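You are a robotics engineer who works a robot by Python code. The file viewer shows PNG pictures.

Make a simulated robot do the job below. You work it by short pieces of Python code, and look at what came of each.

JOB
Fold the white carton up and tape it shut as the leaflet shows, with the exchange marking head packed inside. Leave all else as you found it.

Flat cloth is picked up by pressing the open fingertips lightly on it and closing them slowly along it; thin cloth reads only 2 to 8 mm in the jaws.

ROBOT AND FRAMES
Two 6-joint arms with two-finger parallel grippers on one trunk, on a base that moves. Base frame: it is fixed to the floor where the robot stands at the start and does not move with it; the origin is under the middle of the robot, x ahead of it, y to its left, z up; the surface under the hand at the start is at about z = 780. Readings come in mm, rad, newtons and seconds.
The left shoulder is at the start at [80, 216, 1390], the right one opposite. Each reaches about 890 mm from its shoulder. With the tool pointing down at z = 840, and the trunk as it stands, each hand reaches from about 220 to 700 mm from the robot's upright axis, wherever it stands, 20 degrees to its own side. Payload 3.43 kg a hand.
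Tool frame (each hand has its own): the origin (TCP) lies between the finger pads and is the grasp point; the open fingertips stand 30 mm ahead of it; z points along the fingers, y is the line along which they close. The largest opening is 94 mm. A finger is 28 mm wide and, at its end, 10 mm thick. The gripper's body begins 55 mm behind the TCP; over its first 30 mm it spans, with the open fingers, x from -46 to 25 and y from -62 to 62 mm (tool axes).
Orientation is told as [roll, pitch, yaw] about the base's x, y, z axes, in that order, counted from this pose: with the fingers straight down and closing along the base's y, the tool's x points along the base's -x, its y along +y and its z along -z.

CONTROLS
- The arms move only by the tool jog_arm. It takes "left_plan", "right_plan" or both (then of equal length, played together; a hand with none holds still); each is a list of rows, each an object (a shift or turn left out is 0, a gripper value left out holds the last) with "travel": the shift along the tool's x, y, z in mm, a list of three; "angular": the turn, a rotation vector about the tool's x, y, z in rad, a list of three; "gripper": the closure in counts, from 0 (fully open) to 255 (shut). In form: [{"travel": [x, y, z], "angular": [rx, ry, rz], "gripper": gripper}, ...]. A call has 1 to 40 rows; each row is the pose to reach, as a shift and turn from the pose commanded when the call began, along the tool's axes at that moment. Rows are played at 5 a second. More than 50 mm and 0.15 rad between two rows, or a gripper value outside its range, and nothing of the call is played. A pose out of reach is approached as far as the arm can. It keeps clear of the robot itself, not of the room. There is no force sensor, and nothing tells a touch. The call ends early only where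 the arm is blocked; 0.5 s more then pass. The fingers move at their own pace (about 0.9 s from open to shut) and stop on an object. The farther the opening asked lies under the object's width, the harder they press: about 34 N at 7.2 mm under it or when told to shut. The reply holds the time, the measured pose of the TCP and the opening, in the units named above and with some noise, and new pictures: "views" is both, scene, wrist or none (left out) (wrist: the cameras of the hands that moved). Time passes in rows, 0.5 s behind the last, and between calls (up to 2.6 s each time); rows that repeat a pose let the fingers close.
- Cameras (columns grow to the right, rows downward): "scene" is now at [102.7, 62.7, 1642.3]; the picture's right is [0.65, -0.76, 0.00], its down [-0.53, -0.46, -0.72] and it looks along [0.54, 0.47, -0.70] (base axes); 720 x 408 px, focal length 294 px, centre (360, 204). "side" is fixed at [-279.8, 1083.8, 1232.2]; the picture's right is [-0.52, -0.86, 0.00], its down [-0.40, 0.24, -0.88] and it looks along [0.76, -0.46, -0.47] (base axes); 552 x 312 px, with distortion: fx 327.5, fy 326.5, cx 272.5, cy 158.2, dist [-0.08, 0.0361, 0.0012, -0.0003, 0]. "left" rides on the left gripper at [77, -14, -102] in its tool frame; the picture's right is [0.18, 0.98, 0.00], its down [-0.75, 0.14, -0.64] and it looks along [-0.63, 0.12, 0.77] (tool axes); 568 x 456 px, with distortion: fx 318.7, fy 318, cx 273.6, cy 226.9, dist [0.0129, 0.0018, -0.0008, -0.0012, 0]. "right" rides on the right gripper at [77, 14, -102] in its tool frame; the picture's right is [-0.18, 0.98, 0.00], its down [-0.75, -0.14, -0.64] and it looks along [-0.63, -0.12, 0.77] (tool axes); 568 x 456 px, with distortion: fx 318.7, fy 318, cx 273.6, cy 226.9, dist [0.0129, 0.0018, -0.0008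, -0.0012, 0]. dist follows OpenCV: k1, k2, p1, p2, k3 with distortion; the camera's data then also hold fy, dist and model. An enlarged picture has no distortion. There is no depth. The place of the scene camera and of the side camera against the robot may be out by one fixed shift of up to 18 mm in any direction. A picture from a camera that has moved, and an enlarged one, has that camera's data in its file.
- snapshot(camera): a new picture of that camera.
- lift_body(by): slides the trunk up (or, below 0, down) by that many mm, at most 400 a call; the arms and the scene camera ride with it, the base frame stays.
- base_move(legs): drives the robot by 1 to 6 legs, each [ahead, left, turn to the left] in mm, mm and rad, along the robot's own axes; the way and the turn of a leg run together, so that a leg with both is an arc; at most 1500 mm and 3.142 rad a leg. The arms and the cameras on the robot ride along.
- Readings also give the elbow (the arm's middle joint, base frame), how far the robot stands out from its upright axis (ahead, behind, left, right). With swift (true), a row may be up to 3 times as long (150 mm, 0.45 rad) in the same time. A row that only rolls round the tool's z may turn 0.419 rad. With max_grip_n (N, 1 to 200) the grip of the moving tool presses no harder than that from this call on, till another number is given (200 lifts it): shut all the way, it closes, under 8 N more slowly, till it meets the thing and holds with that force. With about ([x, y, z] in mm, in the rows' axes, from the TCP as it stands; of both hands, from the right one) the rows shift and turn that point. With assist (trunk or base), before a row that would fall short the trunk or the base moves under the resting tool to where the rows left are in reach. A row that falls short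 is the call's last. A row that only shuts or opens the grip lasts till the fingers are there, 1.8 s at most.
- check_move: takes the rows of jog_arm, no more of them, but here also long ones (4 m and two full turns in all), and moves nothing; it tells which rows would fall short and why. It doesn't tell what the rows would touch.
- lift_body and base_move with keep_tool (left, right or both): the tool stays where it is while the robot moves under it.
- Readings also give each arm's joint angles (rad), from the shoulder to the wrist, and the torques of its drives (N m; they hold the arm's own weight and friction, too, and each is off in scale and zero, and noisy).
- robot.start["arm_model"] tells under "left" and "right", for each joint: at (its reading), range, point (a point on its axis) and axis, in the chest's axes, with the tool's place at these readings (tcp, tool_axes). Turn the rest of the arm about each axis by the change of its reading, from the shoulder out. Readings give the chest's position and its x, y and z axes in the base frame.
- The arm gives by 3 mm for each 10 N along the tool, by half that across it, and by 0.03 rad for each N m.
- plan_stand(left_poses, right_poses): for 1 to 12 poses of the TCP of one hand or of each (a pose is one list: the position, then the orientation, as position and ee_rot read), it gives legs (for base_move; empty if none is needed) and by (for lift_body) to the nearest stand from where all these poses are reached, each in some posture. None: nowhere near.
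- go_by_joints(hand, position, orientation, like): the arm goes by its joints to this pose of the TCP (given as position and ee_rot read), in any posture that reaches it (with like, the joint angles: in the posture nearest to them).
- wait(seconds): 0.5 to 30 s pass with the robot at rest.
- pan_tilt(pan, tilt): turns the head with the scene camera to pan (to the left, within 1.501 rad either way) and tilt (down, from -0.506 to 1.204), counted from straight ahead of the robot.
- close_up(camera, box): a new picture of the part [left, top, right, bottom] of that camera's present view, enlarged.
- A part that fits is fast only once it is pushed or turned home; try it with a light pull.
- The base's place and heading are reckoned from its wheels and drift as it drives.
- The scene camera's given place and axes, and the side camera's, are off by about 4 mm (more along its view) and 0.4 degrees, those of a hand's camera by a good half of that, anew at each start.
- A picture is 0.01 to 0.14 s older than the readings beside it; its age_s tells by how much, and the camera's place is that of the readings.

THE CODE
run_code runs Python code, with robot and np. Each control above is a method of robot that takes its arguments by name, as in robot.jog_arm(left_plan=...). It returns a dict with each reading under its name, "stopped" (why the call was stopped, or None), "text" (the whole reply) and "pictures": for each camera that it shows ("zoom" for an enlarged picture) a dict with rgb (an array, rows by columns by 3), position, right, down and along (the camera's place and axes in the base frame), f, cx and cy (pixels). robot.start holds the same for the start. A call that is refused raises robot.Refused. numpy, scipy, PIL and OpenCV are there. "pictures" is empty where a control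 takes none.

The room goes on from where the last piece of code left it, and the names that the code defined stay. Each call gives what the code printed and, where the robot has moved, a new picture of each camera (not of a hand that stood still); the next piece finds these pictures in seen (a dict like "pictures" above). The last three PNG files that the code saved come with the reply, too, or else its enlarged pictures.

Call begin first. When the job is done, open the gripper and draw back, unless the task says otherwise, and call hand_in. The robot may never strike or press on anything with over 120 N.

Request:
begin()

```text
The code runs in /workdir/runs/start0.
time_s: 0.0
left_position: [324.1, 495.0, 926.5]
left_ee_rot: [0.0, 0.001, 0.0]
left_width: 93.8
left_joint angles: [0.85, 0.084, 0.0, 1.92, 0.0, -2.004, -0.85]
left_joint torques: [-0.22, 7.04, 0.15, 8.75, -0.02, -0.01, -0.04]
left_elbow: [123.7, 266.5, 1035.5]
right_position: [483.7, 79.2, 924.6]
right_ee_rot: [0.0, 0.0, 0.0]
right_width: 94.0
right_joint angles: [-0.63, 0.433, 0.0, 1.426, 0.0, -1.859, 0.63]
right_joint torques: [2.66, 15.89, -1.71, 7.14, -0.25, 0.08, -0.01]
right_elbow: [230.8, -105.8, 1073.9]
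trunk travel left (down, up): [-721.0, 119.0]
robot x, y, heading: [-0.2, -0.0, -0.001]
stands out: [538.0, 332.0, 556.0, 313.0]
chest position: [-0.9, 0.3, 1389.7]
chest axes: [[1.0, 0.0, -0.0002], [0.0, 1.0, -0.0001], [0.0002, 0.0001, 1.0]]
head pan, tilt: [0.712, 0.771]
at 0 s; pictures: scene, right, left, side
```

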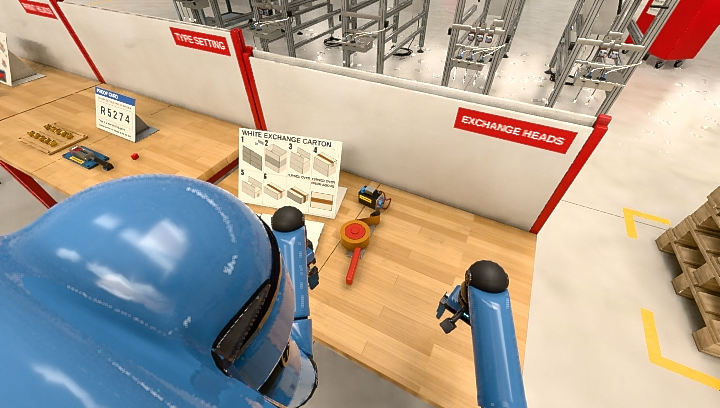

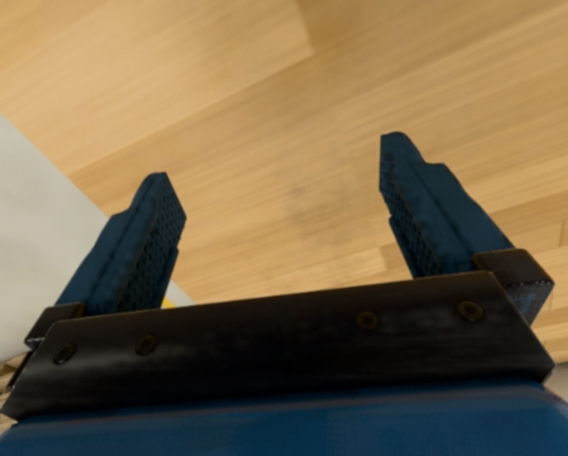

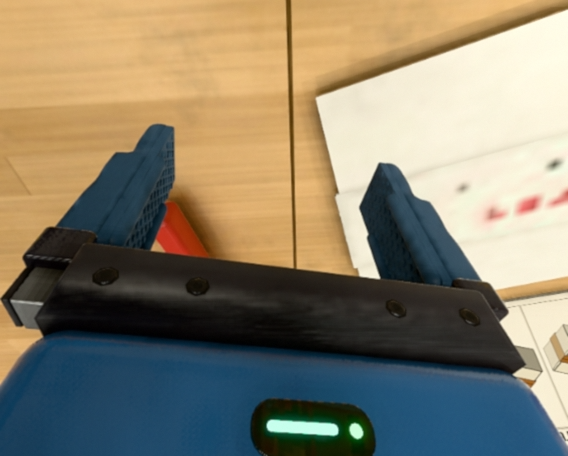

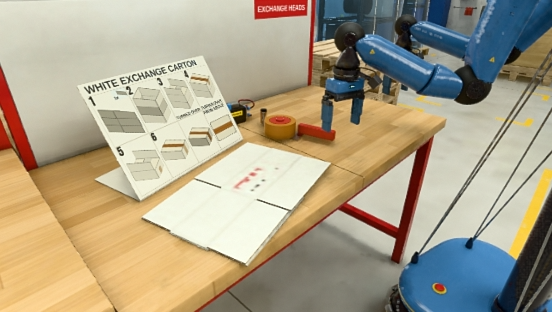

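```python
print(robot.start.keys())
print(robot.start['arm_model'])
from PIL import Image
def save(p,name):
    Image.fromarray(p['rgb'] if isinstance(p,dict) else p).save(name)
r=robot.close_up(camera='scene',box=[230,120,350,225]); save(r['pictures']['zoom'],'a.png')
r=robot.close_up(camera='side',box=[70,50,250,205]); save(r['pictures']['zoom'],'b.png')
r=robot.close_up(camera='scene',box=[320,170,420,290]); save(r['pictures']['zoom'],'c.png')
print(r['pictures']['zoom'].keys(), r['pictures']['zoom']['rgb'].shape)
```

```text
dict_keys(['stopped', 'text', 'time_s', 'left_position', 'left_ee_rot', 'left_width', 'left_joint angles', 'left_joint torques', 'left_elbow', 'right_position', 'right_ee_rot', 'right_width', 'right_joint angles', 'right_joint torques', 'right_elbow', 'trunk travel left (down, up)', 'robot x, y, heading', 'stands out', 'chest position', 'chest axes', 'head pan, tilt', 'pictures', 'arm_model'])
{'left': {'at': [0.84963, 0.08343, 0.0, 1.91951, 0.0, -2.00294, -0.84963], 'range': [[-1.8675, 1.8675], [-1.15192, 2.16421], [0.0, 0.0], [0.03491, 2.56563], [-2.86234, 2.86234], [-2.00713, 2.00713], [-3.00197, 3.00197]], 'point': [[79.7, 215.5, 102.1], [79.7, 215.5, 0.2], [85.7, 222.3, -108.1], [124.1, 265.9, -357.8], [195.3, 346.8, -348.9], [324.7, 494.1, -258.4], [324.7, 494.1, -328.4]], 'axis': [[-0.0002, -0.0001, 1.0], [0.751, -0.6603, 0.0001], [0.0, 0.0, 0.0], [0.751, -0.6603, 0.0001], [-0.5995, -0.682, -0.419], [0.751, -0.6603, 0.0], [-0.0002, -0.0001, 1.0]], 'slides': [False, False, False, False, False, False, False], 'tcp': [324.8, 494.1, -463.4], 'tool_axes': [[-1.0, -0.0001, -0.0002], [-0.0001, 1.0, 0.0001], [0.0002, 0.0001, -1.0]]}, 'right': {'at': [-0.62989, 0.43337, 0.0, 1.42524, 0.0, -1.85878, 0.62989], 'range': [[-1.8675, 1.8675], [-1.15192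, 2.16421], [0.0, 0.0], [0.03491, 2.56563], [-2.86234, 2.86234], [-2.00713, 2.00713], [-3.00197, 3.00197]], 'point': [[79.7, -215.8, 102.1], [79.7, -215.8, 0.2], [116.7, -188.9, -98.5], [230.0, -106.3, -313.1], [317.2, -42.7, -319.8], [484.5, 79.2, -258.4], [484.5, 79.2, -328.4]], 'axis': [[0.0002, 0.0001, -1.0], [0.589, -0.8081, 0.0], [0.0, 0.0, 0.0], [0.589, -0.8081, 0.0], [0.7748, 0.5647, 0.2842], [0.589, -0.8081, 0.0001], [0.0002, 0.0001, -1.0]], 'slides': [False, False, False, False, False, False, False], 'tcp': [484.5, 79.2, -463.4], 'tool_axes': [[-1.0, 0.0, -0.0002], [0.0, 1.0, 0.0001], [0.0002, 0.0001, -1.0]]}}
dict_keys(['position', 'right', 'down', 'along', 'f', 'cx', 'cy', 'age_s', 'rgb']) (408, 720, 3)
at 0 s; pictures: a.png, b.png, c.png
```

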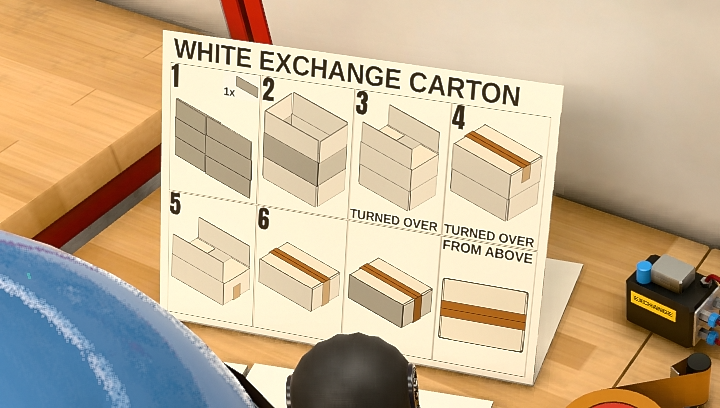

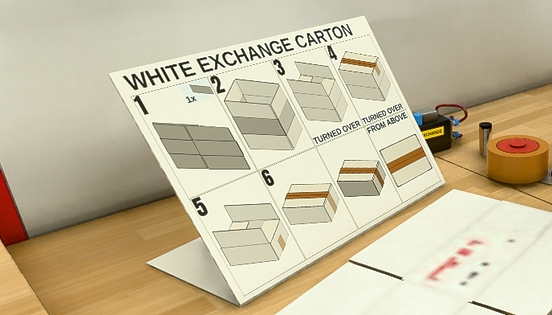

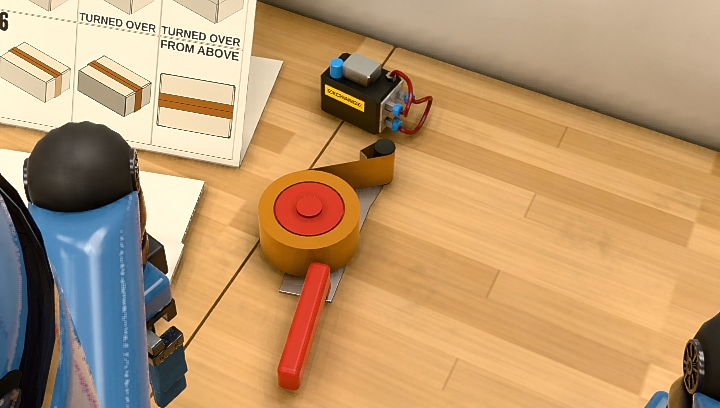

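```python
r=robot.close_up(camera='scene',box=[236,132,296,172]); save(r['pictures']['zoom'],'a.png')
r=robot.close_up(camera='scene',box=[280,138,342,180]); save(r['pictures']['zoom'],'b.png')
r=robot.close_up(camera='scene',box=[236,168,340,218]); save(r['pictures']['zoom'],'c.png')
```

```text
at 0 s; pictures: a.png, b.png, c.png
```

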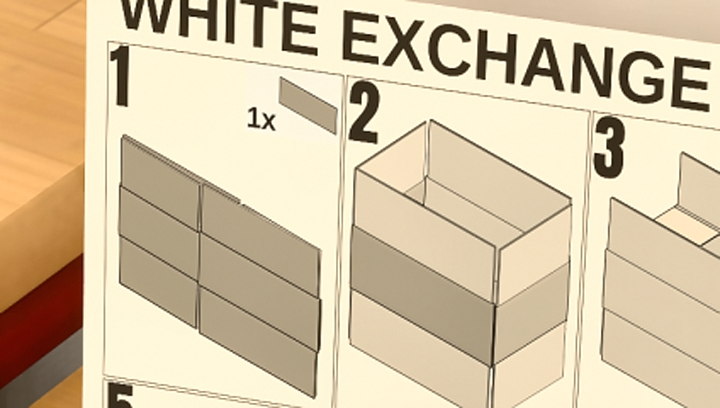

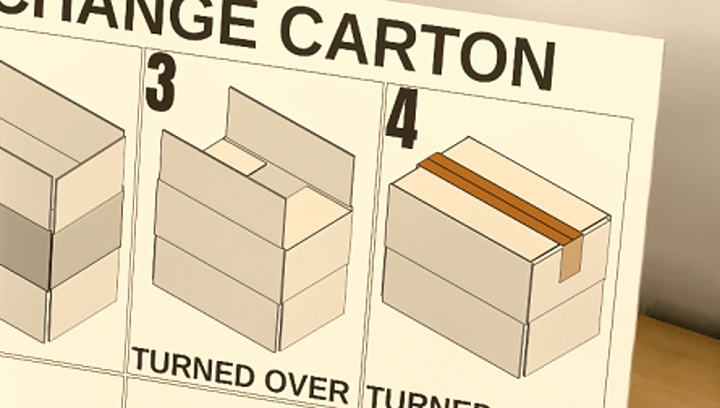

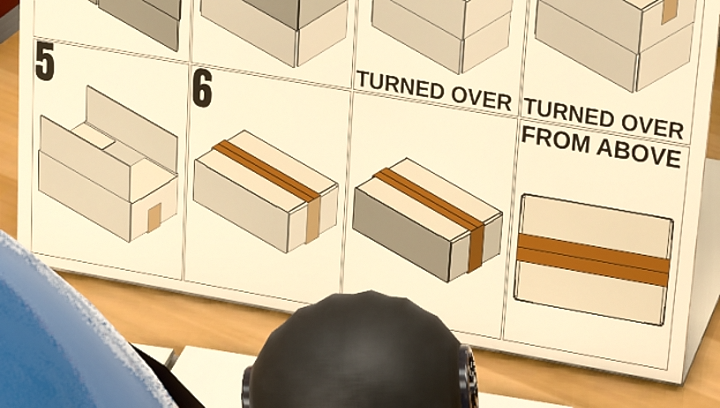

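```python
import cv2, time
from scipy.spatial.transform import Rotation as Rot
np.set_printoptions(precision=1,suppress=True,linewidth=150)
def cam(p):
    Rm=np.array([p['right'],p['down'],p['along']],float).T
    return np.array(p['position'],float),Rm
def ray(p,u,v):
    o,Rm=cam(p)
    fx=p['f']; fy=p.get('fy',fx)
    if p.get('dist') is not None:
        K=np.array([[fx,0,p['cx']],[0,fy,p['cy']],[0,0,1.]])
        x,y=cv2.undistortPoints(np.array([[[u,v]]],float),K,np.array(p['dist'],float))[0,0]
    else: x,y=(u-p['cx'])/fx,(v-p['cy'])/fy
    d=Rm@np.array([x,y,1.]); return o,d/np.linalg.norm(d)
def onz(p,u,v,z=780):
    o,d=ray(p,u,v); return o+d*(z-o[2])/d[2]
def proj(p,X):
    o,Rm=cam(p); X=np.atleast_2d(np.array(X,float)); c=(X-o)@Rm
    fx=p['f']; fy=p.get('fy',fx)
    if p.get('dist') is not None:
        K=np.array([[fx,0,p['cx']],[0,fy,p['cy']],[0,0,1.]])
        return cv2.projectPoints(c,np.zeros(3),np.zeros(3),K,np.array(p['dist'],float))[0][:,0]
    return np.c_[c[:,0]/c[:,2]*fx+p['cx'],c[:,1]/c[:,2]*fy+p['cy']]
def tri(*obs):
    A=np.zeros((3,3));b=np.zeros(3);rs=[]
    for p,u,v in obs:
        o,d=ray(p,u,v); M=np.eye(3)-np.outer(d,d); A+=M;b+=M@o; rs.append((M,o))
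    X=np.linalg.solve(A,b); return X,[round(float(np.linalg.norm(M@(X-o))),1) for M,o in rs]
S=robot.start['pictures']
for k in S: print(k,{a:b for a,b in S[k].items() if a!='rgb'})
sc=S['scene']; sd=S['side']
for n,uv in dict(farR=(537,234),near1=(315,340),near2=(440,408),right2=(524,400),far1=(340,170),head=(372,205),roll=(355,242),hend=(348,283)).items(): print(n,onz(sc,*uv))
for n,uv in dict(c1=(142,218),c2=(247,266),c3=(331,164),c4=(246,142),e1=(446,119),e2=(180,311),l1=(139,201),l2=(244,139),l3=(95,179)).items(): print(n,onz(sd,*uv))
r=robot.close_up(camera='side',box=[130,120,345,275]); save(r['pictures']['zoom'],'a.png')
r=robot.close_up(camera='side',box=[220,85,345,155]); save(r['pictures']['zoom'],'b.png')
```

```text
scene {'position': array([ 102.7,   62.7, 1642.3]), 'right': array([ 0.7, -0.8,  0. ]), 'down': array([-0.5, -0.5, -0.7]), 'along': array([ 0.5,  0.5, -0.7]), 'f': 293.6, 'cx': 360.0, 'cy': 204.0, 'age_s': 0.022}
right {'position': array([ 408.9,   94.1, 1028.9]), 'right': array([0.2, 1. , 0. ]), 'down': array([ 0.8, -0.1,  0.6]), 'along': array([ 0.6, -0.1, -0.8]), 'f': 318.7, 'cx': 273.6, 'cy': 226.9, 'fy': 318.0, 'dist': array([ 0.,  0., -0., -0.,  0.]), 'model': 'radial', 'age_s': 0.023}
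left {'position': array([ 248.7,  482.2, 1028. ]), 'right': array([-0.2,  1. ,  0. ]), 'down': array([0.8, 0.1, 0.6]), 'along': array([ 0.6,  0.1, -0.8]), 'f': 318.7, 'cx': 273.6, 'cy': 226.9, 'fy': 318.0, 'dist': array([ 0.,  0., -0., -0.,  0.]), 'model': 'radial', 'age_s': 0.038}
side {'position': array([-279.8, 1083.8, 1232.2]), 'right': array([-0.5, -0.9,  0. ]), 'down': array([-0.4,  0.2, -0.9]), 'along': array([ 0.8, -0.5, -0.5]), 'f': 327.5, 'cx': 272.5, 'cy': 158.2, 'fy': 326.5, 'dist': array([-0.1,  0. ,  0. , -0. ,  0. ]), 'model': 'radial', 'age_s': 0.042}
farR [1089.5   24.5  780. ]
near1 [267.8 375.2 780. ]
near2 [357.5  23.3 780. ]
right2 [ 509.5 -127.   780. ]
far1 [886.1 866.3 780. ]
head [800.8 599.7 780. ]
roll [607.2 523.4 780. ]
hend [464.  427.4 780. ]
c1 [ 359.4 1035.   780. ]
c2 [114.9 899.1 780. ]
c3 [335.3 514.7 780. ]
c4 [595.  654.8 780. ]
e1 [ 383.1 -118.3  780. ]
e2 [  84.1 1034.7  780. ]
l1 [ 430.5 1027.2  780. ]
l2 [619.7 649.7 780. ]
l3 [ 598.1 1110.2  780. ]
at 0 s; pictures: a.png, b.png
```

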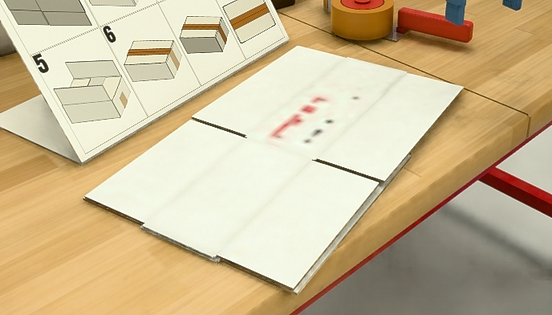

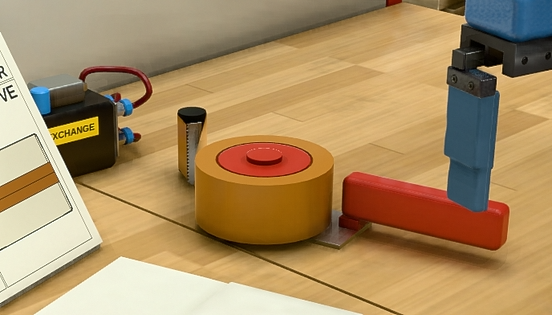

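```python
TH=0.253
RW=Rot.from_euler('z',-TH).as_matrix()   # base -> W (table axes)
R0=np.diag([-1.,1,-1])
def Rx(a): return Rot.from_euler('x',a,degrees=True).as_matrix()
def Ry(a): return Rot.from_euler('y',a,degrees=True).as_matrix()
def Rz(a): return Rot.from_euler('z',a,degrees=True).as_matrix()
def cam(p):
    Rm=np.array([p['right'],p['down'],p['along']],float).T
    U,_,Vt=np.linalg.svd(Rm); Rm=U@Vt
    return RW@np.array(p['position'],float)+p.get('off',0),RW@Rm
last=dict(robot.start)
def meas(h,r=None):
    r=r or last
    return RW@np.array(r[h+'_position'],float), RW@Rot.from_euler('xyz',r[h+'_ee_rot']).as_matrix()@R0
def tobase(p,R):
    return list(map(float,RW.T@np.array(p,float))), list(map(float,Rot.from_matrix(RW.T@R@R0.T).as_euler('xyz')))
cmd={}
def sync(*hs):
    for h in hs or ('left','right'): cmd[h]=meas(h)
sync()
grip={'left':0,'right':0}
def upd(r):
    for k,v in r.items():
        if k not in('pictures',): last[k]=v
    if r.get('stopped'): print('STOPPED:',r['stopped'])
    return r
def st(*hs):
    for h in hs or ('left','right'):
        p,R=meas(h); e=p-cmd[h][0]; a=np.degrees(Rot.from_matrix(R@cmd[h][1].T).as_rotvec())
        print(h,'p',p,'err',e,'aerr',a,'w',last[h+'_width'],'z',np.round(R[:,2],2).tolist(),'y',np.round(R[:,1],2).tolist(),'q',np.round(last[h+'_joint angles'],2).tolist())
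def cnt(w): return int(round(np.clip((94-w)/94*255,0,255)))
def interp(p0,R0_,p1,R1,n):
    rv=Rot.from_matrix(R1@R0_.T).as_rotvec()
    return [(p0+(p1-p0)*i/n, Rot.from_rotvec(rv*i/n).as_matrix()@R0_) for i in range(1,n+1)]
def nsteps(p0,Ra,p1,Rb,v,w):
    return max(1,int(np.ceil(max(np.linalg.norm(p1-p0)/v,Rot.from_matrix(Rb@Ra.T).magnitude()/w)-1e-6)))
def rows_of(h,poses,g=None):
    p0,Ra=cmd[h]; out=[]
    for i,ps in enumerate(poses):
        p,R=ps[0],ps[1]
        d={'travel':[float(x) for x in Ra.T@(np.array(p,float)-p0)],'angular':[float(x) for x in Rot.from_matrix(Ra.T@R).as_rotvec()]}
        if len(ps)>2 and ps[2] is not None: d['gripper']=int(ps[2])
        out.append(d)
    return out
def play(left=None,right=None,views='none',**kw):
    P={k:v for k,v in (('left',left),('right',right)) if v}
    n=max(len(v) for v in P.values())
    for h in P: P[h]=list(P[h])+[P[h][-1]]*(n-len(P[h]))
    i=0
    while i<n:
        j=min(n,i+40)
        # keep the turn of one call well under pi
        for h in P:
            for k in range(i,j):
                if Rot.from_matrix(cmd[h][1].T@P[h][k][1]).magnitude()>2.6: j=max(i+1,k);break
        a={h+'_plan':rows_of(h,P[h][i:j]) for h in P}
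        r=upd(robot.jog_arm(views=views,**a,**kw))
        for h in P: cmd[h]=(np.array(P[h][j-1][0],float),P[h][j-1][1])
        if r.get('stopped'):
            print(r['text'][:600]); 
            for h in P: sync(h)
            raise RuntimeError('stopped')
        i=j
    return r
def path(h,wps,v=35,w=0.13,start=None):
    p0,Ra=start or cmd[h]; out=[]
    for wp in wps:
        p1=np.array(wp[0],float) if wp[0] is not None else p0
        Rb=wp[1] if len(wp)>1 and wp[1] is not None else Ra
        seg=interp(p0,Ra,p1,Rb,nsteps(p0,Ra,p1,Rb,v,w))
        if len(wp)>2: seg=[s+(wp[2],) for s in seg]
        out+=seg; p0,Ra=p1,Rb
    return out
def mv(h,p=None,R=None,g=None,v=35,w=0.13,**kw):
    return play(**{h:path(h,[(p,R,g)],v,w)},**kw)
def rel(h,d,v=35,**kw): return mv(h,cmd[h][0]+np.array(d,float),v=v,**kw)
def gr(h,w,**kw):
    r=play(**{h:[cmd[h]+(cnt(w),)]},**kw); return r[h+'_width']
def chk(h,poses):
    r=robot.check_move(**{h+'_plan':rows_of(h,poses)}); return r['text']
def ori(z,y):
    z=np.array(z,float);z/=np.linalg.norm(z); y=np.array(y,float); y=y-z*(y@z); y/=np.linalg.norm(y)
    return np.array([np.cross(y,z),y,z]).T
def snap(c): 
    r=robot.snapshot(camera=c); return list(r['pictures'].values())[0]
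def zoom(c,box,name=None):
    p=robot.close_up(camera=c,box=[int(b) for b in box])['pictures']['zoom']
    if name: save(p,name)
    return p
st()
z1=zoom('side',[205,215,305,272],'a.png')
z2=zoom('side',[135,195,235,262],'b.png')
z3=zoom('scene',[335,195,395,255],'c.png')
print(chk('left',[(cmd['left'][0]+[0,0,100],cmd['left'][1])]))
```

```text
left p [437.7 398.1 926.5] err [0. 0. 0.] aerr [0. 0. 0.] w 93.8 z [-0.0, 0.0, -1.0] y [0.25, 0.97, 0.0] q [0.85, 0.08, 0.0, 1.92, 0.0, -2.0, -0.85]
right p [488.1 -44.4 924.6] err [0. 0. 0.] aerr [0. 0. 0.] w 94.0 z [0.0, 0.0, -1.0] y [0.25, 0.97, 0.0] q [-0.63, 0.43, 0.0, 1.43, 0.0, -1.86, 0.63]
left hand would fall short: row 1 (row 1: joint 5 at its end (1 is at the shoulder); short by 97.0 mm and 0.0 rad; the last pose is in reach with the trunk moved by 100.0 mm; with assist the robot looks for a place from which the rows are in reach)
at 0 s; pictures: scene, side, a.png, b.png, c.png
```

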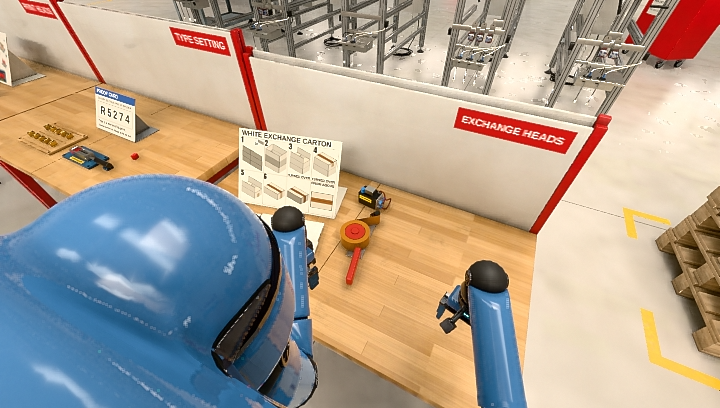

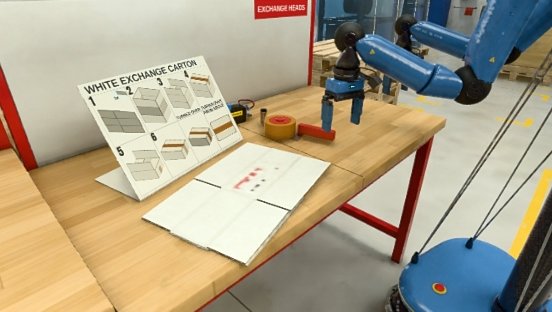

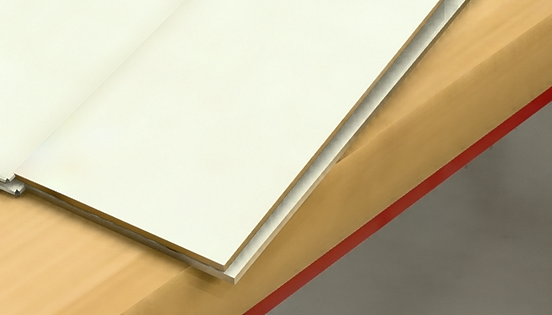

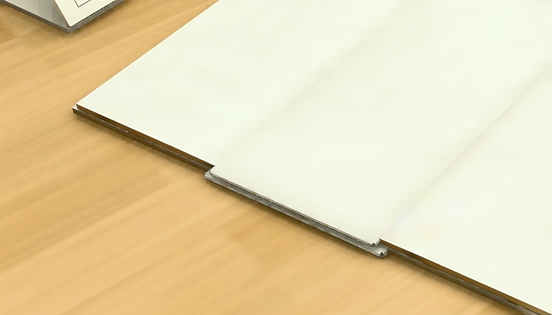

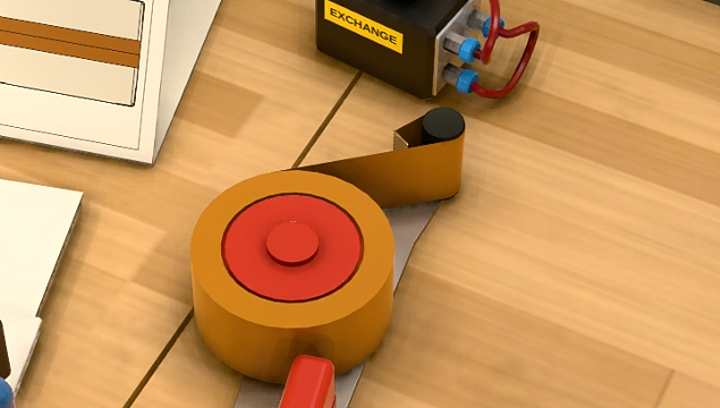

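```python
upd(robot.lift_body(by=100))
r=upd(robot.base_move(legs=[[0,0,0.254],[0,500,0]]))
print(r['text'])
sync(); st()
r=upd(robot.pan_tilt(pan=0.0,tilt=0.95))
```

```text
time_s: 6.5
left_position: [69.8, 1042.1, 1027.1]
left_ee_rot: [-0.002, -0.002, 0.247]
left_width: 93.8
left_joint angles: [0.85, 0.086, 0.0, 1.922, 0.0, -2.007, -0.85]
left_joint torques: [-0.4, 6.5, 0.23, 8.95, -0.11, 0.0, -0.05]
left_elbow: [-67.5, 769.7, 1129.7]
right_position: [325.3, 677.9, 1025.3]
right_ee_rot: [0.002, 0.001, 0.249]
right_width: 94.0
right_joint angles: [-0.63, 0.435, 0.0, 1.429, 0.0, -1.864, 0.63]
right_joint torques: [2.65, 15.59, -1.26, 7.42, -0.2, 0.14, -0.02]
right_elbow: [122.0, 437.6, 1175.0]
trunk travel left (down, up): [-819.0, 21.0]
robot x, y, heading: [-127.1, 483.2, 0.251]
stands out: [538.0, 362.0, 555.0, 352.0]
chest position: [-124.7, 482.1, 1487.3]
chest axes: [[0.9696, 0.2448, -0.0002], [-0.2448, 0.9696, 0.001], [0.0004, -0.0009, 1.0]]
head pan, tilt: [0.712, 0.771]
left p [ 328.4  991.5 1027.1] err [0. 0. 0.] aerr [0. 0. 0.] w 93.8 z [0.0, -0.0, -1.0] y [0.01, 1.0, -0.0] q [0.85, 0.09, 0.0, 1.92, 0.0, -2.01, -0.85]
right p [ 484.6  574.9 1025.3] err [0. 0. 0.] aerr [0. 0. 0.] w 94.0 z [-0.0, 0.0, -1.0] y [0.0, 1.0, 0.0] q [-0.63, 0.44, 0.0, 1.43, 0.0, -1.86, 0.63]
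at 8 s; pictures: scene, right, left, side
```

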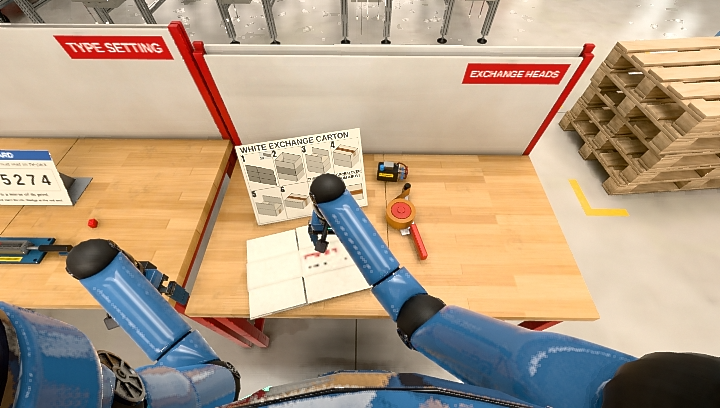

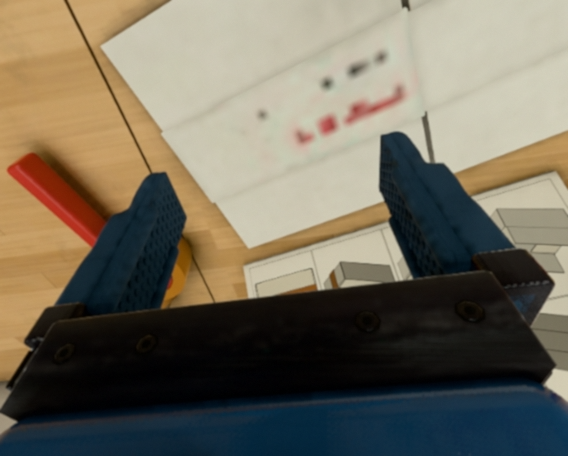

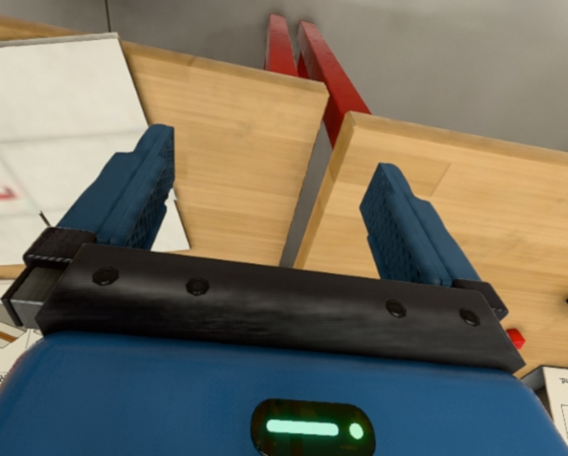

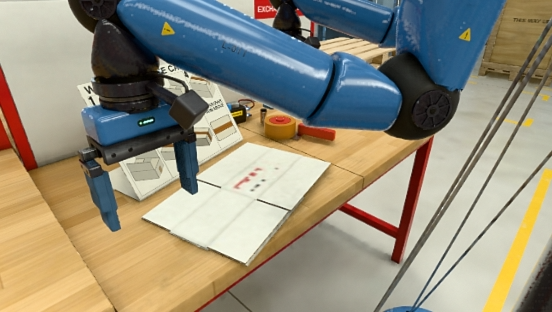

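```python
AM=robot.start['arm_model']
JI=[0,1,3,4,5,6]
def chest():
    C=np.array(last['chest axes'],float).T
    return RW@np.array(last['chest position'],float), RW@C
print(chest())
def fk(h,q,ch=None,pts=False):
    m=AM[h]; R=np.eye(3); t=np.zeros(3); P=[]; A=[]
    for j in JI:
        a=np.array(m['axis'][j]); a=a/np.linalg.norm(a); p=np.array(m['point'][j])
        P.append(R@p+t); A.append(R@a)
        Rj=Rot.from_rotvec(a*(q[j]-m['at'][j])).as_matrix()
        t=R@(p-Rj@p)+t; R=R@Rj
    c,C=ch or chest()
    p=C@(R@np.array(m['tcp'])+t)+c; Rt=C@R@np.array(m['tool_axes']).T
    if pts: return p,Rt,[C@x+c for x in P],[C@a for a in A]
    return p,Rt
for h in('left','right'):
    p,R=fk(h,last[h+'_joint angles']); print(p-meas(h)[0],np.degrees(Rot.from_matrix(R@meas(h)[1].T).as_rotvec()))
def ik(h,p,R,q0=None,ch=None,lim=False):
    q=np.array(q0 if q0 is not None else last[h+'_joint angles'],float); rg=np.array(AM[h]['range']); ch=ch or chest()
    for it in range(60):
        pp,Rr,P,A=fk(h,q,ch,True)
        e=np.r_[(np.array(p)-pp)/300,Rot.from_matrix(R@Rr.T).as_rotvec()]
        if np.linalg.norm(e)<3e-4: break
        J=np.array([np.r_[np.cross(a,pp-x)/300,a] for x,a in zip(P,A)]).T
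        dq=J.T@np.linalg.solve(J@J.T+1e-4*np.eye(6),e); dq*=min(1,0.3/np.abs(dq).max())
        q[JI]+=dq
        if lim: q=np.clip(q,rg[:,0],rg[:,1])
    mar=np.minimum(q-rg[:,0],rg[:,1]-q)[JI]
    return q,float(np.linalg.norm(e)),mar
def sim(h,poses,q0=None,ch=None,verbose=True):
    q=q0; worst=9; wj=None; me=0; qs=[]; zel=9e9; jump=0
    for i,ps in enumerate(poses):
        qn,e,mar=ik(h,ps[0],ps[1],q,ch); me=max(me,e)
        if q is not None and i>0: jump=max(jump,np.abs(qn-q).max())
        q=qn
        if mar.min()<worst: worst=mar.min(); wj=(i,JI[int(mar.argmin())])
        qs.append(q); zel=min(zel,fk(h,q,ch,True)[2][2][2])
    if verbose: print(h,'sim: n',len(poses),'margin %.2f at'%worst,wj,'err %.3f'%me,'jump %.2f'%jump,'elbow zmin %.0f'%zel,'q_end',np.round(q,2).tolist())
    return worst if me<5e-3 else -9,qs
DOWN=R0.copy()
ps=path('right',[([560,330,980],Ry(10)@DOWN)])
sim('right',ps); print(chk('right',ps))
```

```text
(array([  -0.3,  499.4, 1487.3]), array([[ 1.,  0.,  0.],
       [-0.,  1.,  0.],
       [-0., -0.,  1.]]))
[ 0.2  0.3 -0.4] [0.2 0.1 0. ]
[-1.1 -0.3 -0.4] [-0.1 -0.1 -0.1]
right sim: n 8 margin 0.12 at (3, 5) err 0.000 jump 0.07 elbow zmin 1168 q_end [-0.1, 0.48, 0.0, 1.21, 0.02, -1.86, 0.09]
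every row is in reach
at 8 s; pictures: scene, side
```

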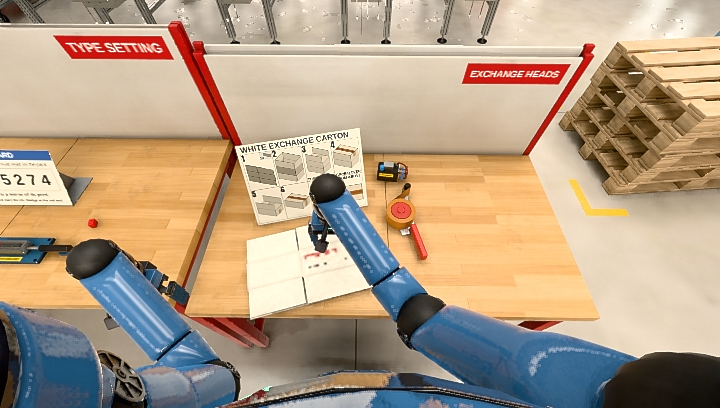

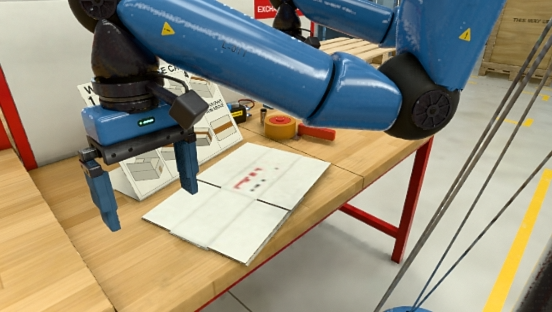

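```python
ps=path('right',[([560,340,990],DOWN),([720,340,950],DOWN)])
sim('right',ps)
play(right=ps); st('right')
g1=snap('right')
sc1=snap('scene')
sc1z=zoom('scene',[235,205,395,325],'a.png')
gz=zoom('scene',[370,155,440,265],'b.png')
```

```text
right sim: n 13 margin 0.10 at (11, 3) err 0.149 jump 0.60 elbow zmin 1160 q_end [-0.09, 1.03, 0.0, 0.14, -0.0, -1.16, 0.09]
right p [680.2 340.3 961.5] err [-39.8   0.3  11.5] aerr [ 0.1  0.2 -0.2] w 94.0 z [-0.0, 0.0, -1.0] y [0.0, 1.0, 0.0] q [-0.1, 0.98, 0.0, 0.22, 0.0, -1.2, 0.1]
at 11 s; pictures: scene, right, side, a.png, b.png
```

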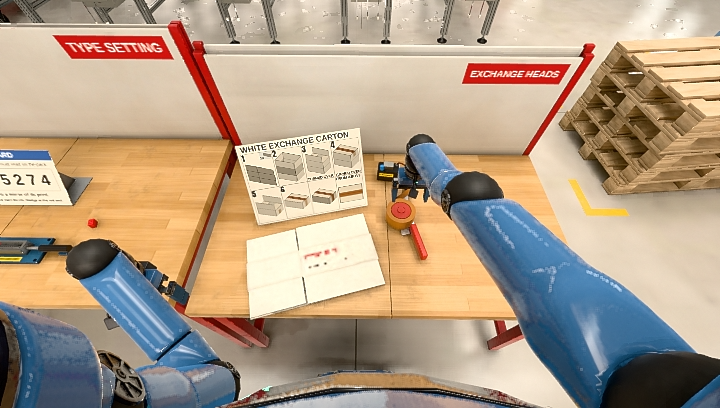

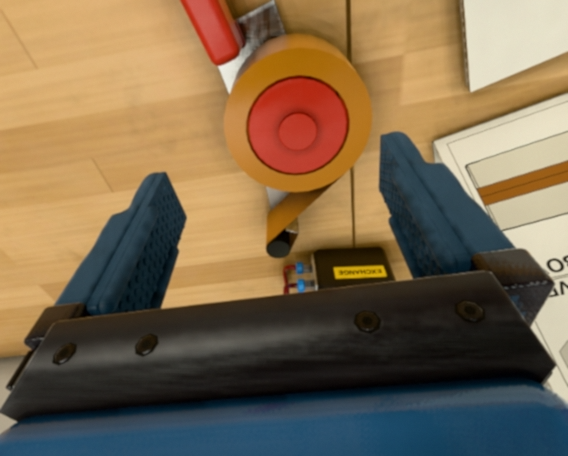

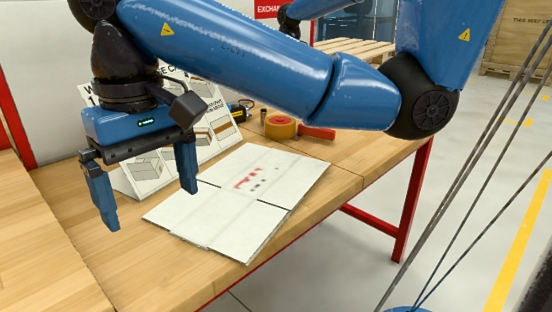

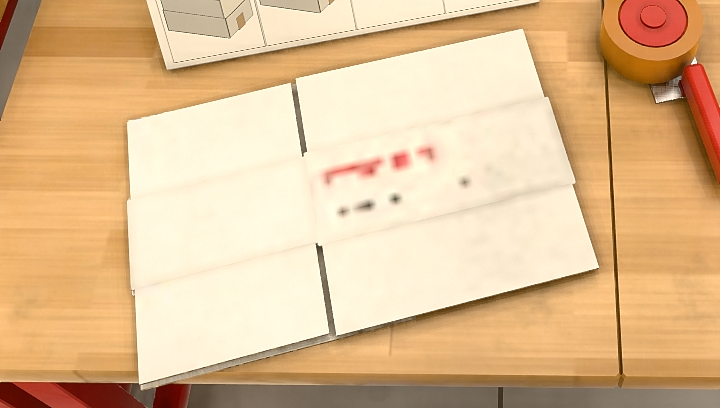

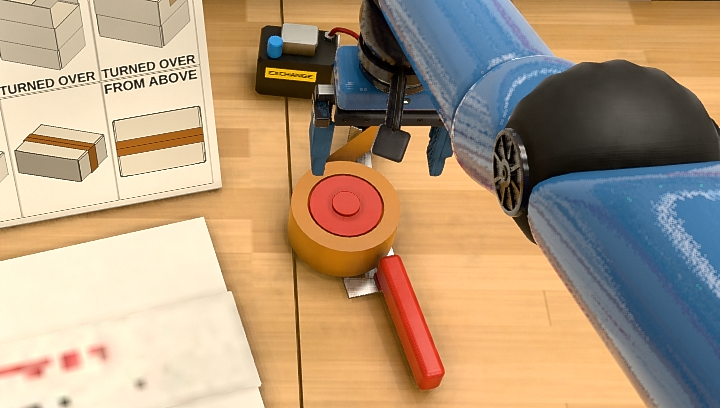

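```python
print(last['text'][-600:])
sync('right')
def go(left=None,right=None,force=False,**kw):
    for h,ps in (('left',left),('right',right)):
        if ps:
            m,qs=sim(h,ps,verbose=False)
            if m<0.01 and not force:
                sim(h,ps); raise RuntimeError('not reachable '+h)
    r=play(left=left,right=right,**kw)
    for h,ps in (('left',left),('right',right)):
        if ps and np.linalg.norm(meas(h)[0]-cmd[h][0])>15: print('LARGE ERR',h,meas(h)[0]-cmd[h][0],r['text'][-400:])
    return r
def mv(h,p=None,R=None,g=None,v=35,w=0.13,**kw):
    return go(**{h:path(h,[(p,R,g)],v,w)},**kw)
def wp(h,wps,v=35,w=0.13,**kw):
    return go(**{h:path(h,wps,v,w)},**kw)
gz1=zoom('right',[230,170,330,270],'a.png')
gz2=zoom('right',[170,0,390,190],'b.png')
gz3=zoom('side',[245,95,305,140],'c.png')
```

```text
0, -1.199, 0.101]
right_joint torques: [2.29, 20.96, -1.5, 6.35, -0.26, 0.0, -0.01]
right_elbow: [305.7, 401.4, 1317.7]
right hand out of reach, approached as far as the arm can: row 12 (row 12: the arm is stretched; short by 6.0 mm and 0.0 rad)
right joints allow a turn about the tool's z of: [2.793, -2.967]
trunk travel left (down, up): [-819.0, 21.0]
robot x, y, heading: [-127.1, 483.3, 0.251]
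stands out: [727.0, 362.0, 556.0, 352.0]
chest position: [-125.5, 483.4, 1487.4]
chest axes: [[0.9696, 0.2448, -0.0005], [-0.2448, 0.9696, -0.0004], [0.0004, 0.0005, 1.0]]
head pan, tilt: [0.0, 0.948]
at 11 s; pictures: a.png, b.png, c.png
```

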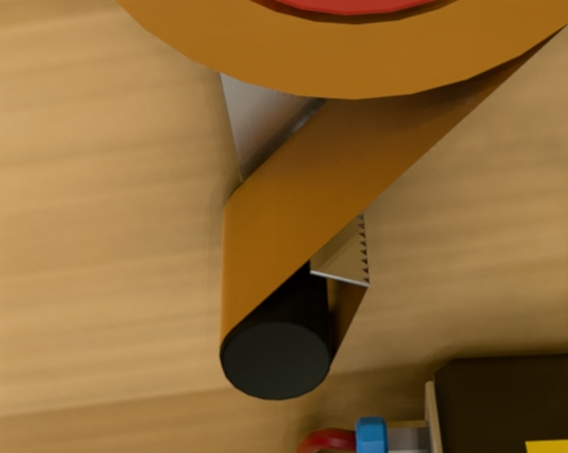

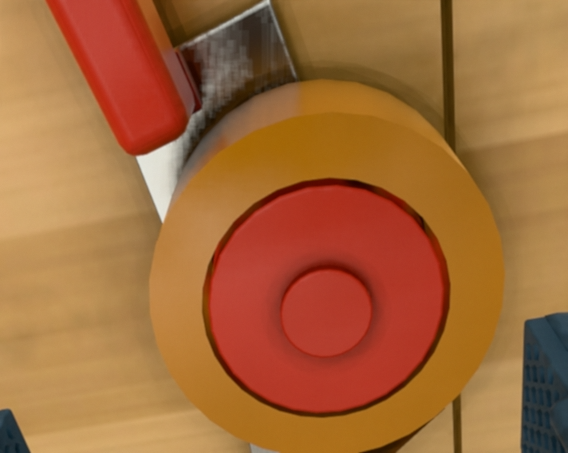

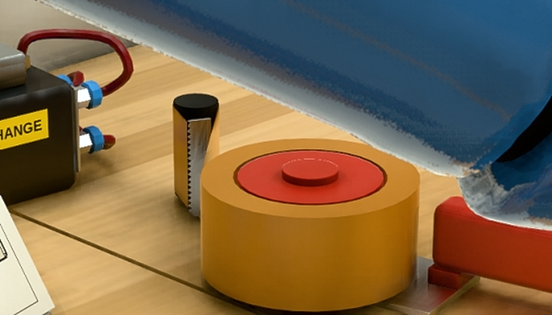

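```python
P={n:onz(sc1z,*uv,z=788) for n,uv in dict(TL=(128,121),TR=(524,30),BR=(598,268),BL=(140,383),s1=(294,82),s2=(305,155),s3=(320,245),s4=(333,334),wl1=(128,200),wr1=(548,97),wl2=(133,291),wr2=(575,184)).items()}
for k in P: print(k,P[k])
d=lambda a,b: round(np.linalg.norm(P[a]-P[b]),1)
print(d('TL','TR'),d('BL','BR'),d('TL','BL'),d('TR','BR'),d('wl1','s2'),d('s2','wr1'),d('wl2','s3'),d('s3','wr2'),d('s2','s3'),d('s1','s2'),d('s3','s4'))
mv('right',[640,340,990])
upd(robot.lift_body(by=-100,keep_tool='both')); print(last['text'][:300]); sync(); st()
```

```text
TL [625.9 904.3 788. ]
TR [739.7 483.3 788. ]
BR [463. 415. 788.]
BL [358.1 834.8 788. ]
s1 [672.9 734.3 788. ]
s2 [585.1 712.2 788. ]
s3 [487.5 686.1 788. ]
s4 [401.1 664.8 788. ]
wl1 [535.9 884.6 788. ]
wr1 [652.8 458.5 788. ]
wl2 [442.6 859.4 788. ]
wr2 [551.1 433.6 788. ]
436.1 432.6 276.7 285.0 179.3 262.6 179.0 260.4 101.0 90.6 89.1
right sim: n 2 margin -0.57 at (1, 3) err 0.000 jump 0.23 elbow zmin 1401 q_end [-0.11, 1.34, 0.0, -0.53, 0.0, -0.81, 0.1]
Traceback (most recent call last):
  File "code9", line 6, in <module>
    mv('right',[640,340,990])
    ~~^^^^^^^^^^^^^^^^^^^^^^^
  File "code8", line 15, in mv
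    return go(**{h:path(h,[(p,R,g)],v,w)},**kw)
  File "code8", line 9, in go
    sim(h,ps); raise RuntimeError('not reachable '+h)
               ^^^^^^^^^^^^^^^^^^^^^^^^^^^^^^^^^^^^^^
RuntimeError: not reachable right
at 11 s; pictures: none, as the robot has not moved
```

```python
_ik=ik
def ik(h,p,R,q0=None,ch=None,lim=False):
    q=np.array(q0 if q0 is not None else last[h+'_joint angles'],float)
    if q[3]<0.6: q[1]-=(0.6-q[3])/2; q[3]=0.6
    return _ik(h,p,R,q,ch,lim)
mv('right',[640,340,990])
upd(robot.lift_body(by=-100,keep_tool='right')); print(last['text'][:300]); sync(); st()
ps=path('right',[([730,340,930],Ry(8)@DOWN)]); sim('right',ps)
```

```text
time_s: 14.5
left_position: [68.3, 1041.5, 925.3]
left_ee_rot: [-0.002, -0.002, 0.247]
left_width: 93.8
left_joint angles: [0.85, 0.082, 0.0, 1.918, 0.0, -2.0, -0.85]
left_joint torques: [-0.46, 6.65, 0.17, 9.17, -0.03, 0.03, -0.02]
left_elbow: [-73.6, 771.8, 1034.8]
right_position: [536.1, 490.8, 9
left p [326.8 991.2 925.3] err [0. 0. 0.] aerr [0. 0. 0.] w 93.8 z [0.0, -0.0, -1.0] y [0.01, 1.0, -0.0] q [0.85, 0.08, 0.0, 1.92, 0.0, -2.0, -0.85]
right p [641.9 341.  989. ] err [0. 0. 0.] aerr [0. 0. 0.] w 94.0 z [-0.0, 0.0, -1.0] y [0.0, 1.0, 0.0] q [-0.11, 0.66, 0.0, 1.23, 0.0, -1.9, 0.11]
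right sim: n 4 margin -0.03 at (3, 3) err 0.154 jump 0.60 elbow zmin 1154 q_end [-0.09, 1.21, 0.0, 0.0, 0.01, -1.35, 0.08]
at 14 s; pictures: scene, right, left, side
```

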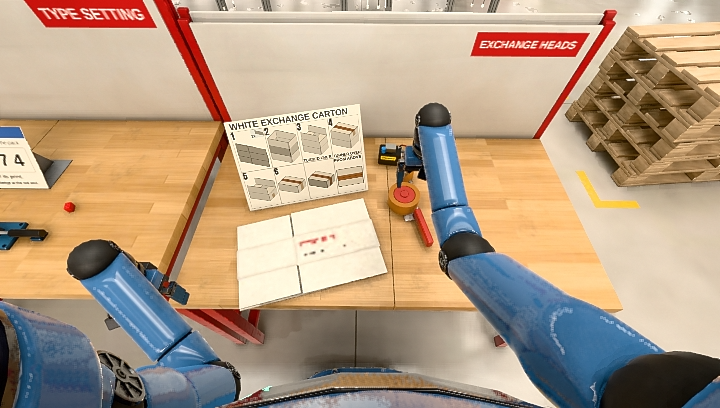

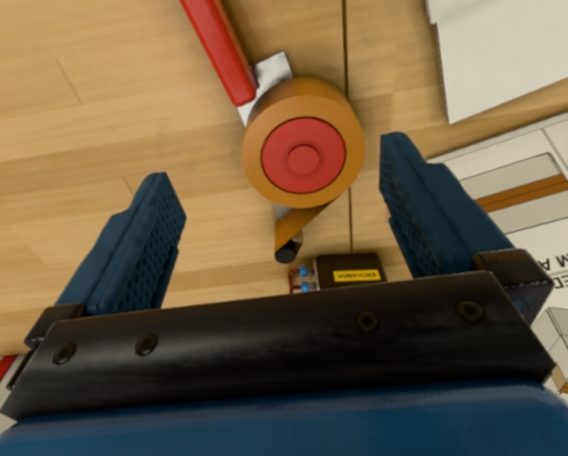

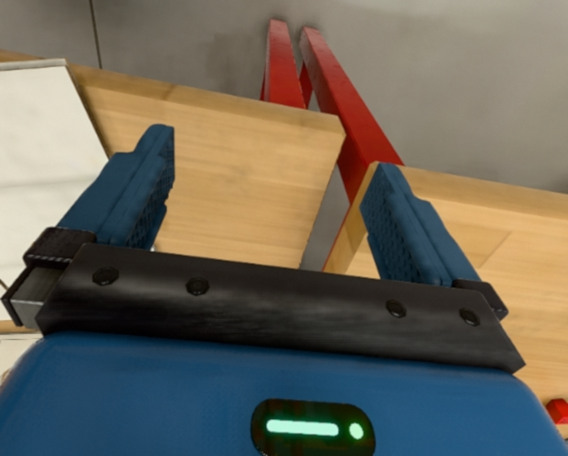

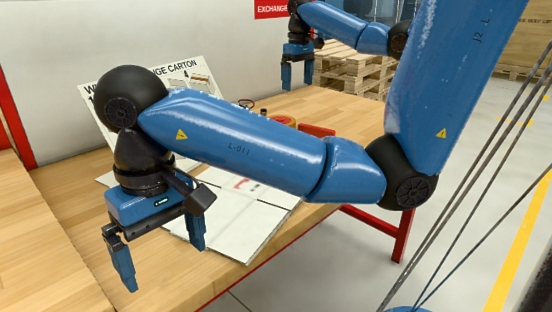

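```python
print('roller',tri((gz1,276,356),(gz3,196,101)))
print('blade tip',tri((gz1,369,286),(gz3,189,121)))
print('blade root',tri((gz1,311,272),(gz3,211,119)))
print('hub',tri((gz2,327,312),(gz3,310,169)))
wp('right',[([715,330,915],Rz(-60)@DOWN)]); st('right')
g2=snap('right'); save(g2,'a.png')
wp('right',[([620,310,960],Rz(-60)@DOWN)]); st('right')
g3=snap('right')
```

```text
roller (array([829.5, 316. , 827.5]), [0.6, 0.6])
blade tip (array([811.6, 339.5, 827.4]), [0.2, 0.2])
blade root (array([806.6, 327.8, 826.4]), [0.3, 0.3])
hub (array([707.7, 354.9, 831.8]), [2.2, 2.2])
right sim: n 9 margin -0.03 at (8, 3) err 0.035 jump 0.30 elbow zmin 1135 q_end [-0.08, 1.17, 0.0, 0.0, -0.0, -1.17, 1.12]
Traceback (most recent call last):
  File "code11", line 6, in <module>
    wp('right',[([715,330,915],Rz(-60)@DOWN)]); st('right')
    ~~^^^^^^^^^^^^^^^^^^^^^^^^^^^^^^^^^^^^^^^^
  File "code8", line 17, in wp
    return go(**{h:path(h,wps,v,w)},**kw)
  File "code8", line 9, in go
    sim(h,ps); raise RuntimeError('not reachable '+h)
               ^^^^^^^^^^^^^^^^^^^^^^^^^^^^^^^^^^^^^^
RuntimeError: not reachable right
at 14 s; pictures: none, as the robot has not moved
```

```python
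wp('right',[([600,310,930],Rz(-50)@DOWN)]); g3=snap('right'); save(g3,'a.png')
wp('right',[([500,250,940],DOWN)])
ps=path('left',[([380,800,930],Ry(-30)@DOWN),([370,690,850],Ry(-62)@DOWN)])
sim('left',ps); print(chk('left',ps))
```

```text
right sim: n 7 margin 0.00 at (6, 5) err 0.000 jump 0.15 elbow zmin 1046 q_end [0.07, 0.23, 0.0, 1.77, -0.0, -2.0, -0.08]
Traceback (most recent call last):
  File "code12", line 3, in <module>
    wp('right',[([500,250,940],DOWN)])
    ~~^^^^^^^^^^^^^^^^^^^^^^^^^^^^^^^^
  File "code8", line 17, in wp
    return go(**{h:path(h,wps,v,w)},**kw)
  File "code8", line 9, in go
    sim(h,ps); raise RuntimeError('not reachable '+h)
               ^^^^^^^^^^^^^^^^^^^^^^^^^^^^^^^^^^^^^^
RuntimeError: not reachable right
at 16 s; pictures: scene, right, side, a.png
```

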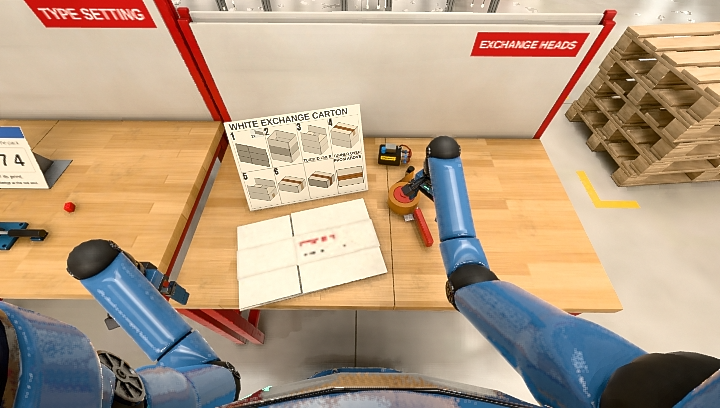

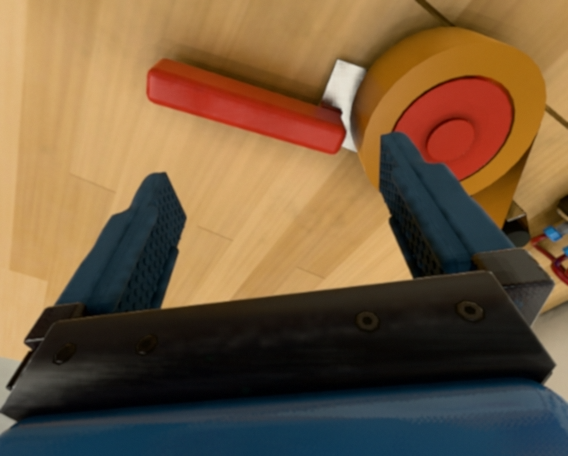

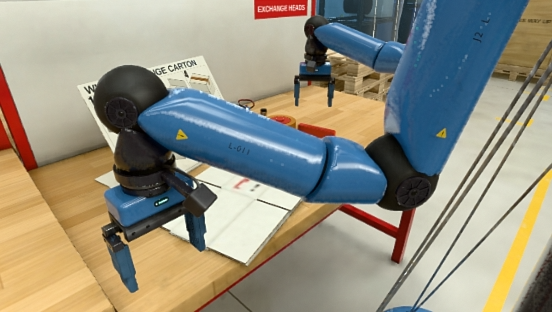

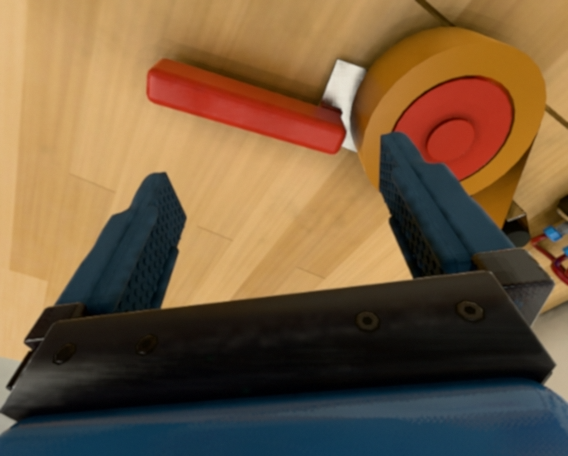

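```python
g3z=zoom('right',[135,30,375,190],'b.png')
wp('right',[([520,230,940],Ry(-20)@DOWN)])
upd(robot.lift_body(by=100,keep_tool='both')); sync(); st()
ps=path('left',[([380,850,930],Ry(-30)@DOWN),([390,690,850],Ry(-62)@DOWN)])
sim('left',ps); print(chk('left',ps))
```

```text
left p [327.7 991.6 924.4] err [0. 0. 0.] aerr [0. 0. 0.] w 93.8 z [0.0, -0.0, -1.0] y [0.01, 1.0, -0.0] q [0.85, 0.04, 0.0, 1.66, 0.0, -1.7, -0.85]
right p [520.2 229.3 940.4] err [0. 0. 0.] aerr [0. 0. 0.] w 94.0 z [0.34, -0.01, -0.94] y [-0.0, 1.0, -0.01] q [0.13, 0.05, 0.0, 1.66, 0.04, -1.37, -0.14]
left sim: n 11 margin 0.37 at (0, 5) err 0.000 jump 2.06 elbow zmin 1121 q_end [-0.18, -0.44, 0.0, 1.47, -1.85, -0.17, 1.95]
left hand would fall short: row 5, 6, 7, 8, 9, 10, 11 (row 5: the arm would meet the robot's body; short by 26.0 mm and 0.087 rad; another posture of the arm reaches the last pose; with assist the robot looks for a place from which the rows are in reach)
at 21 s; pictures: scene, right, side, b.png
```

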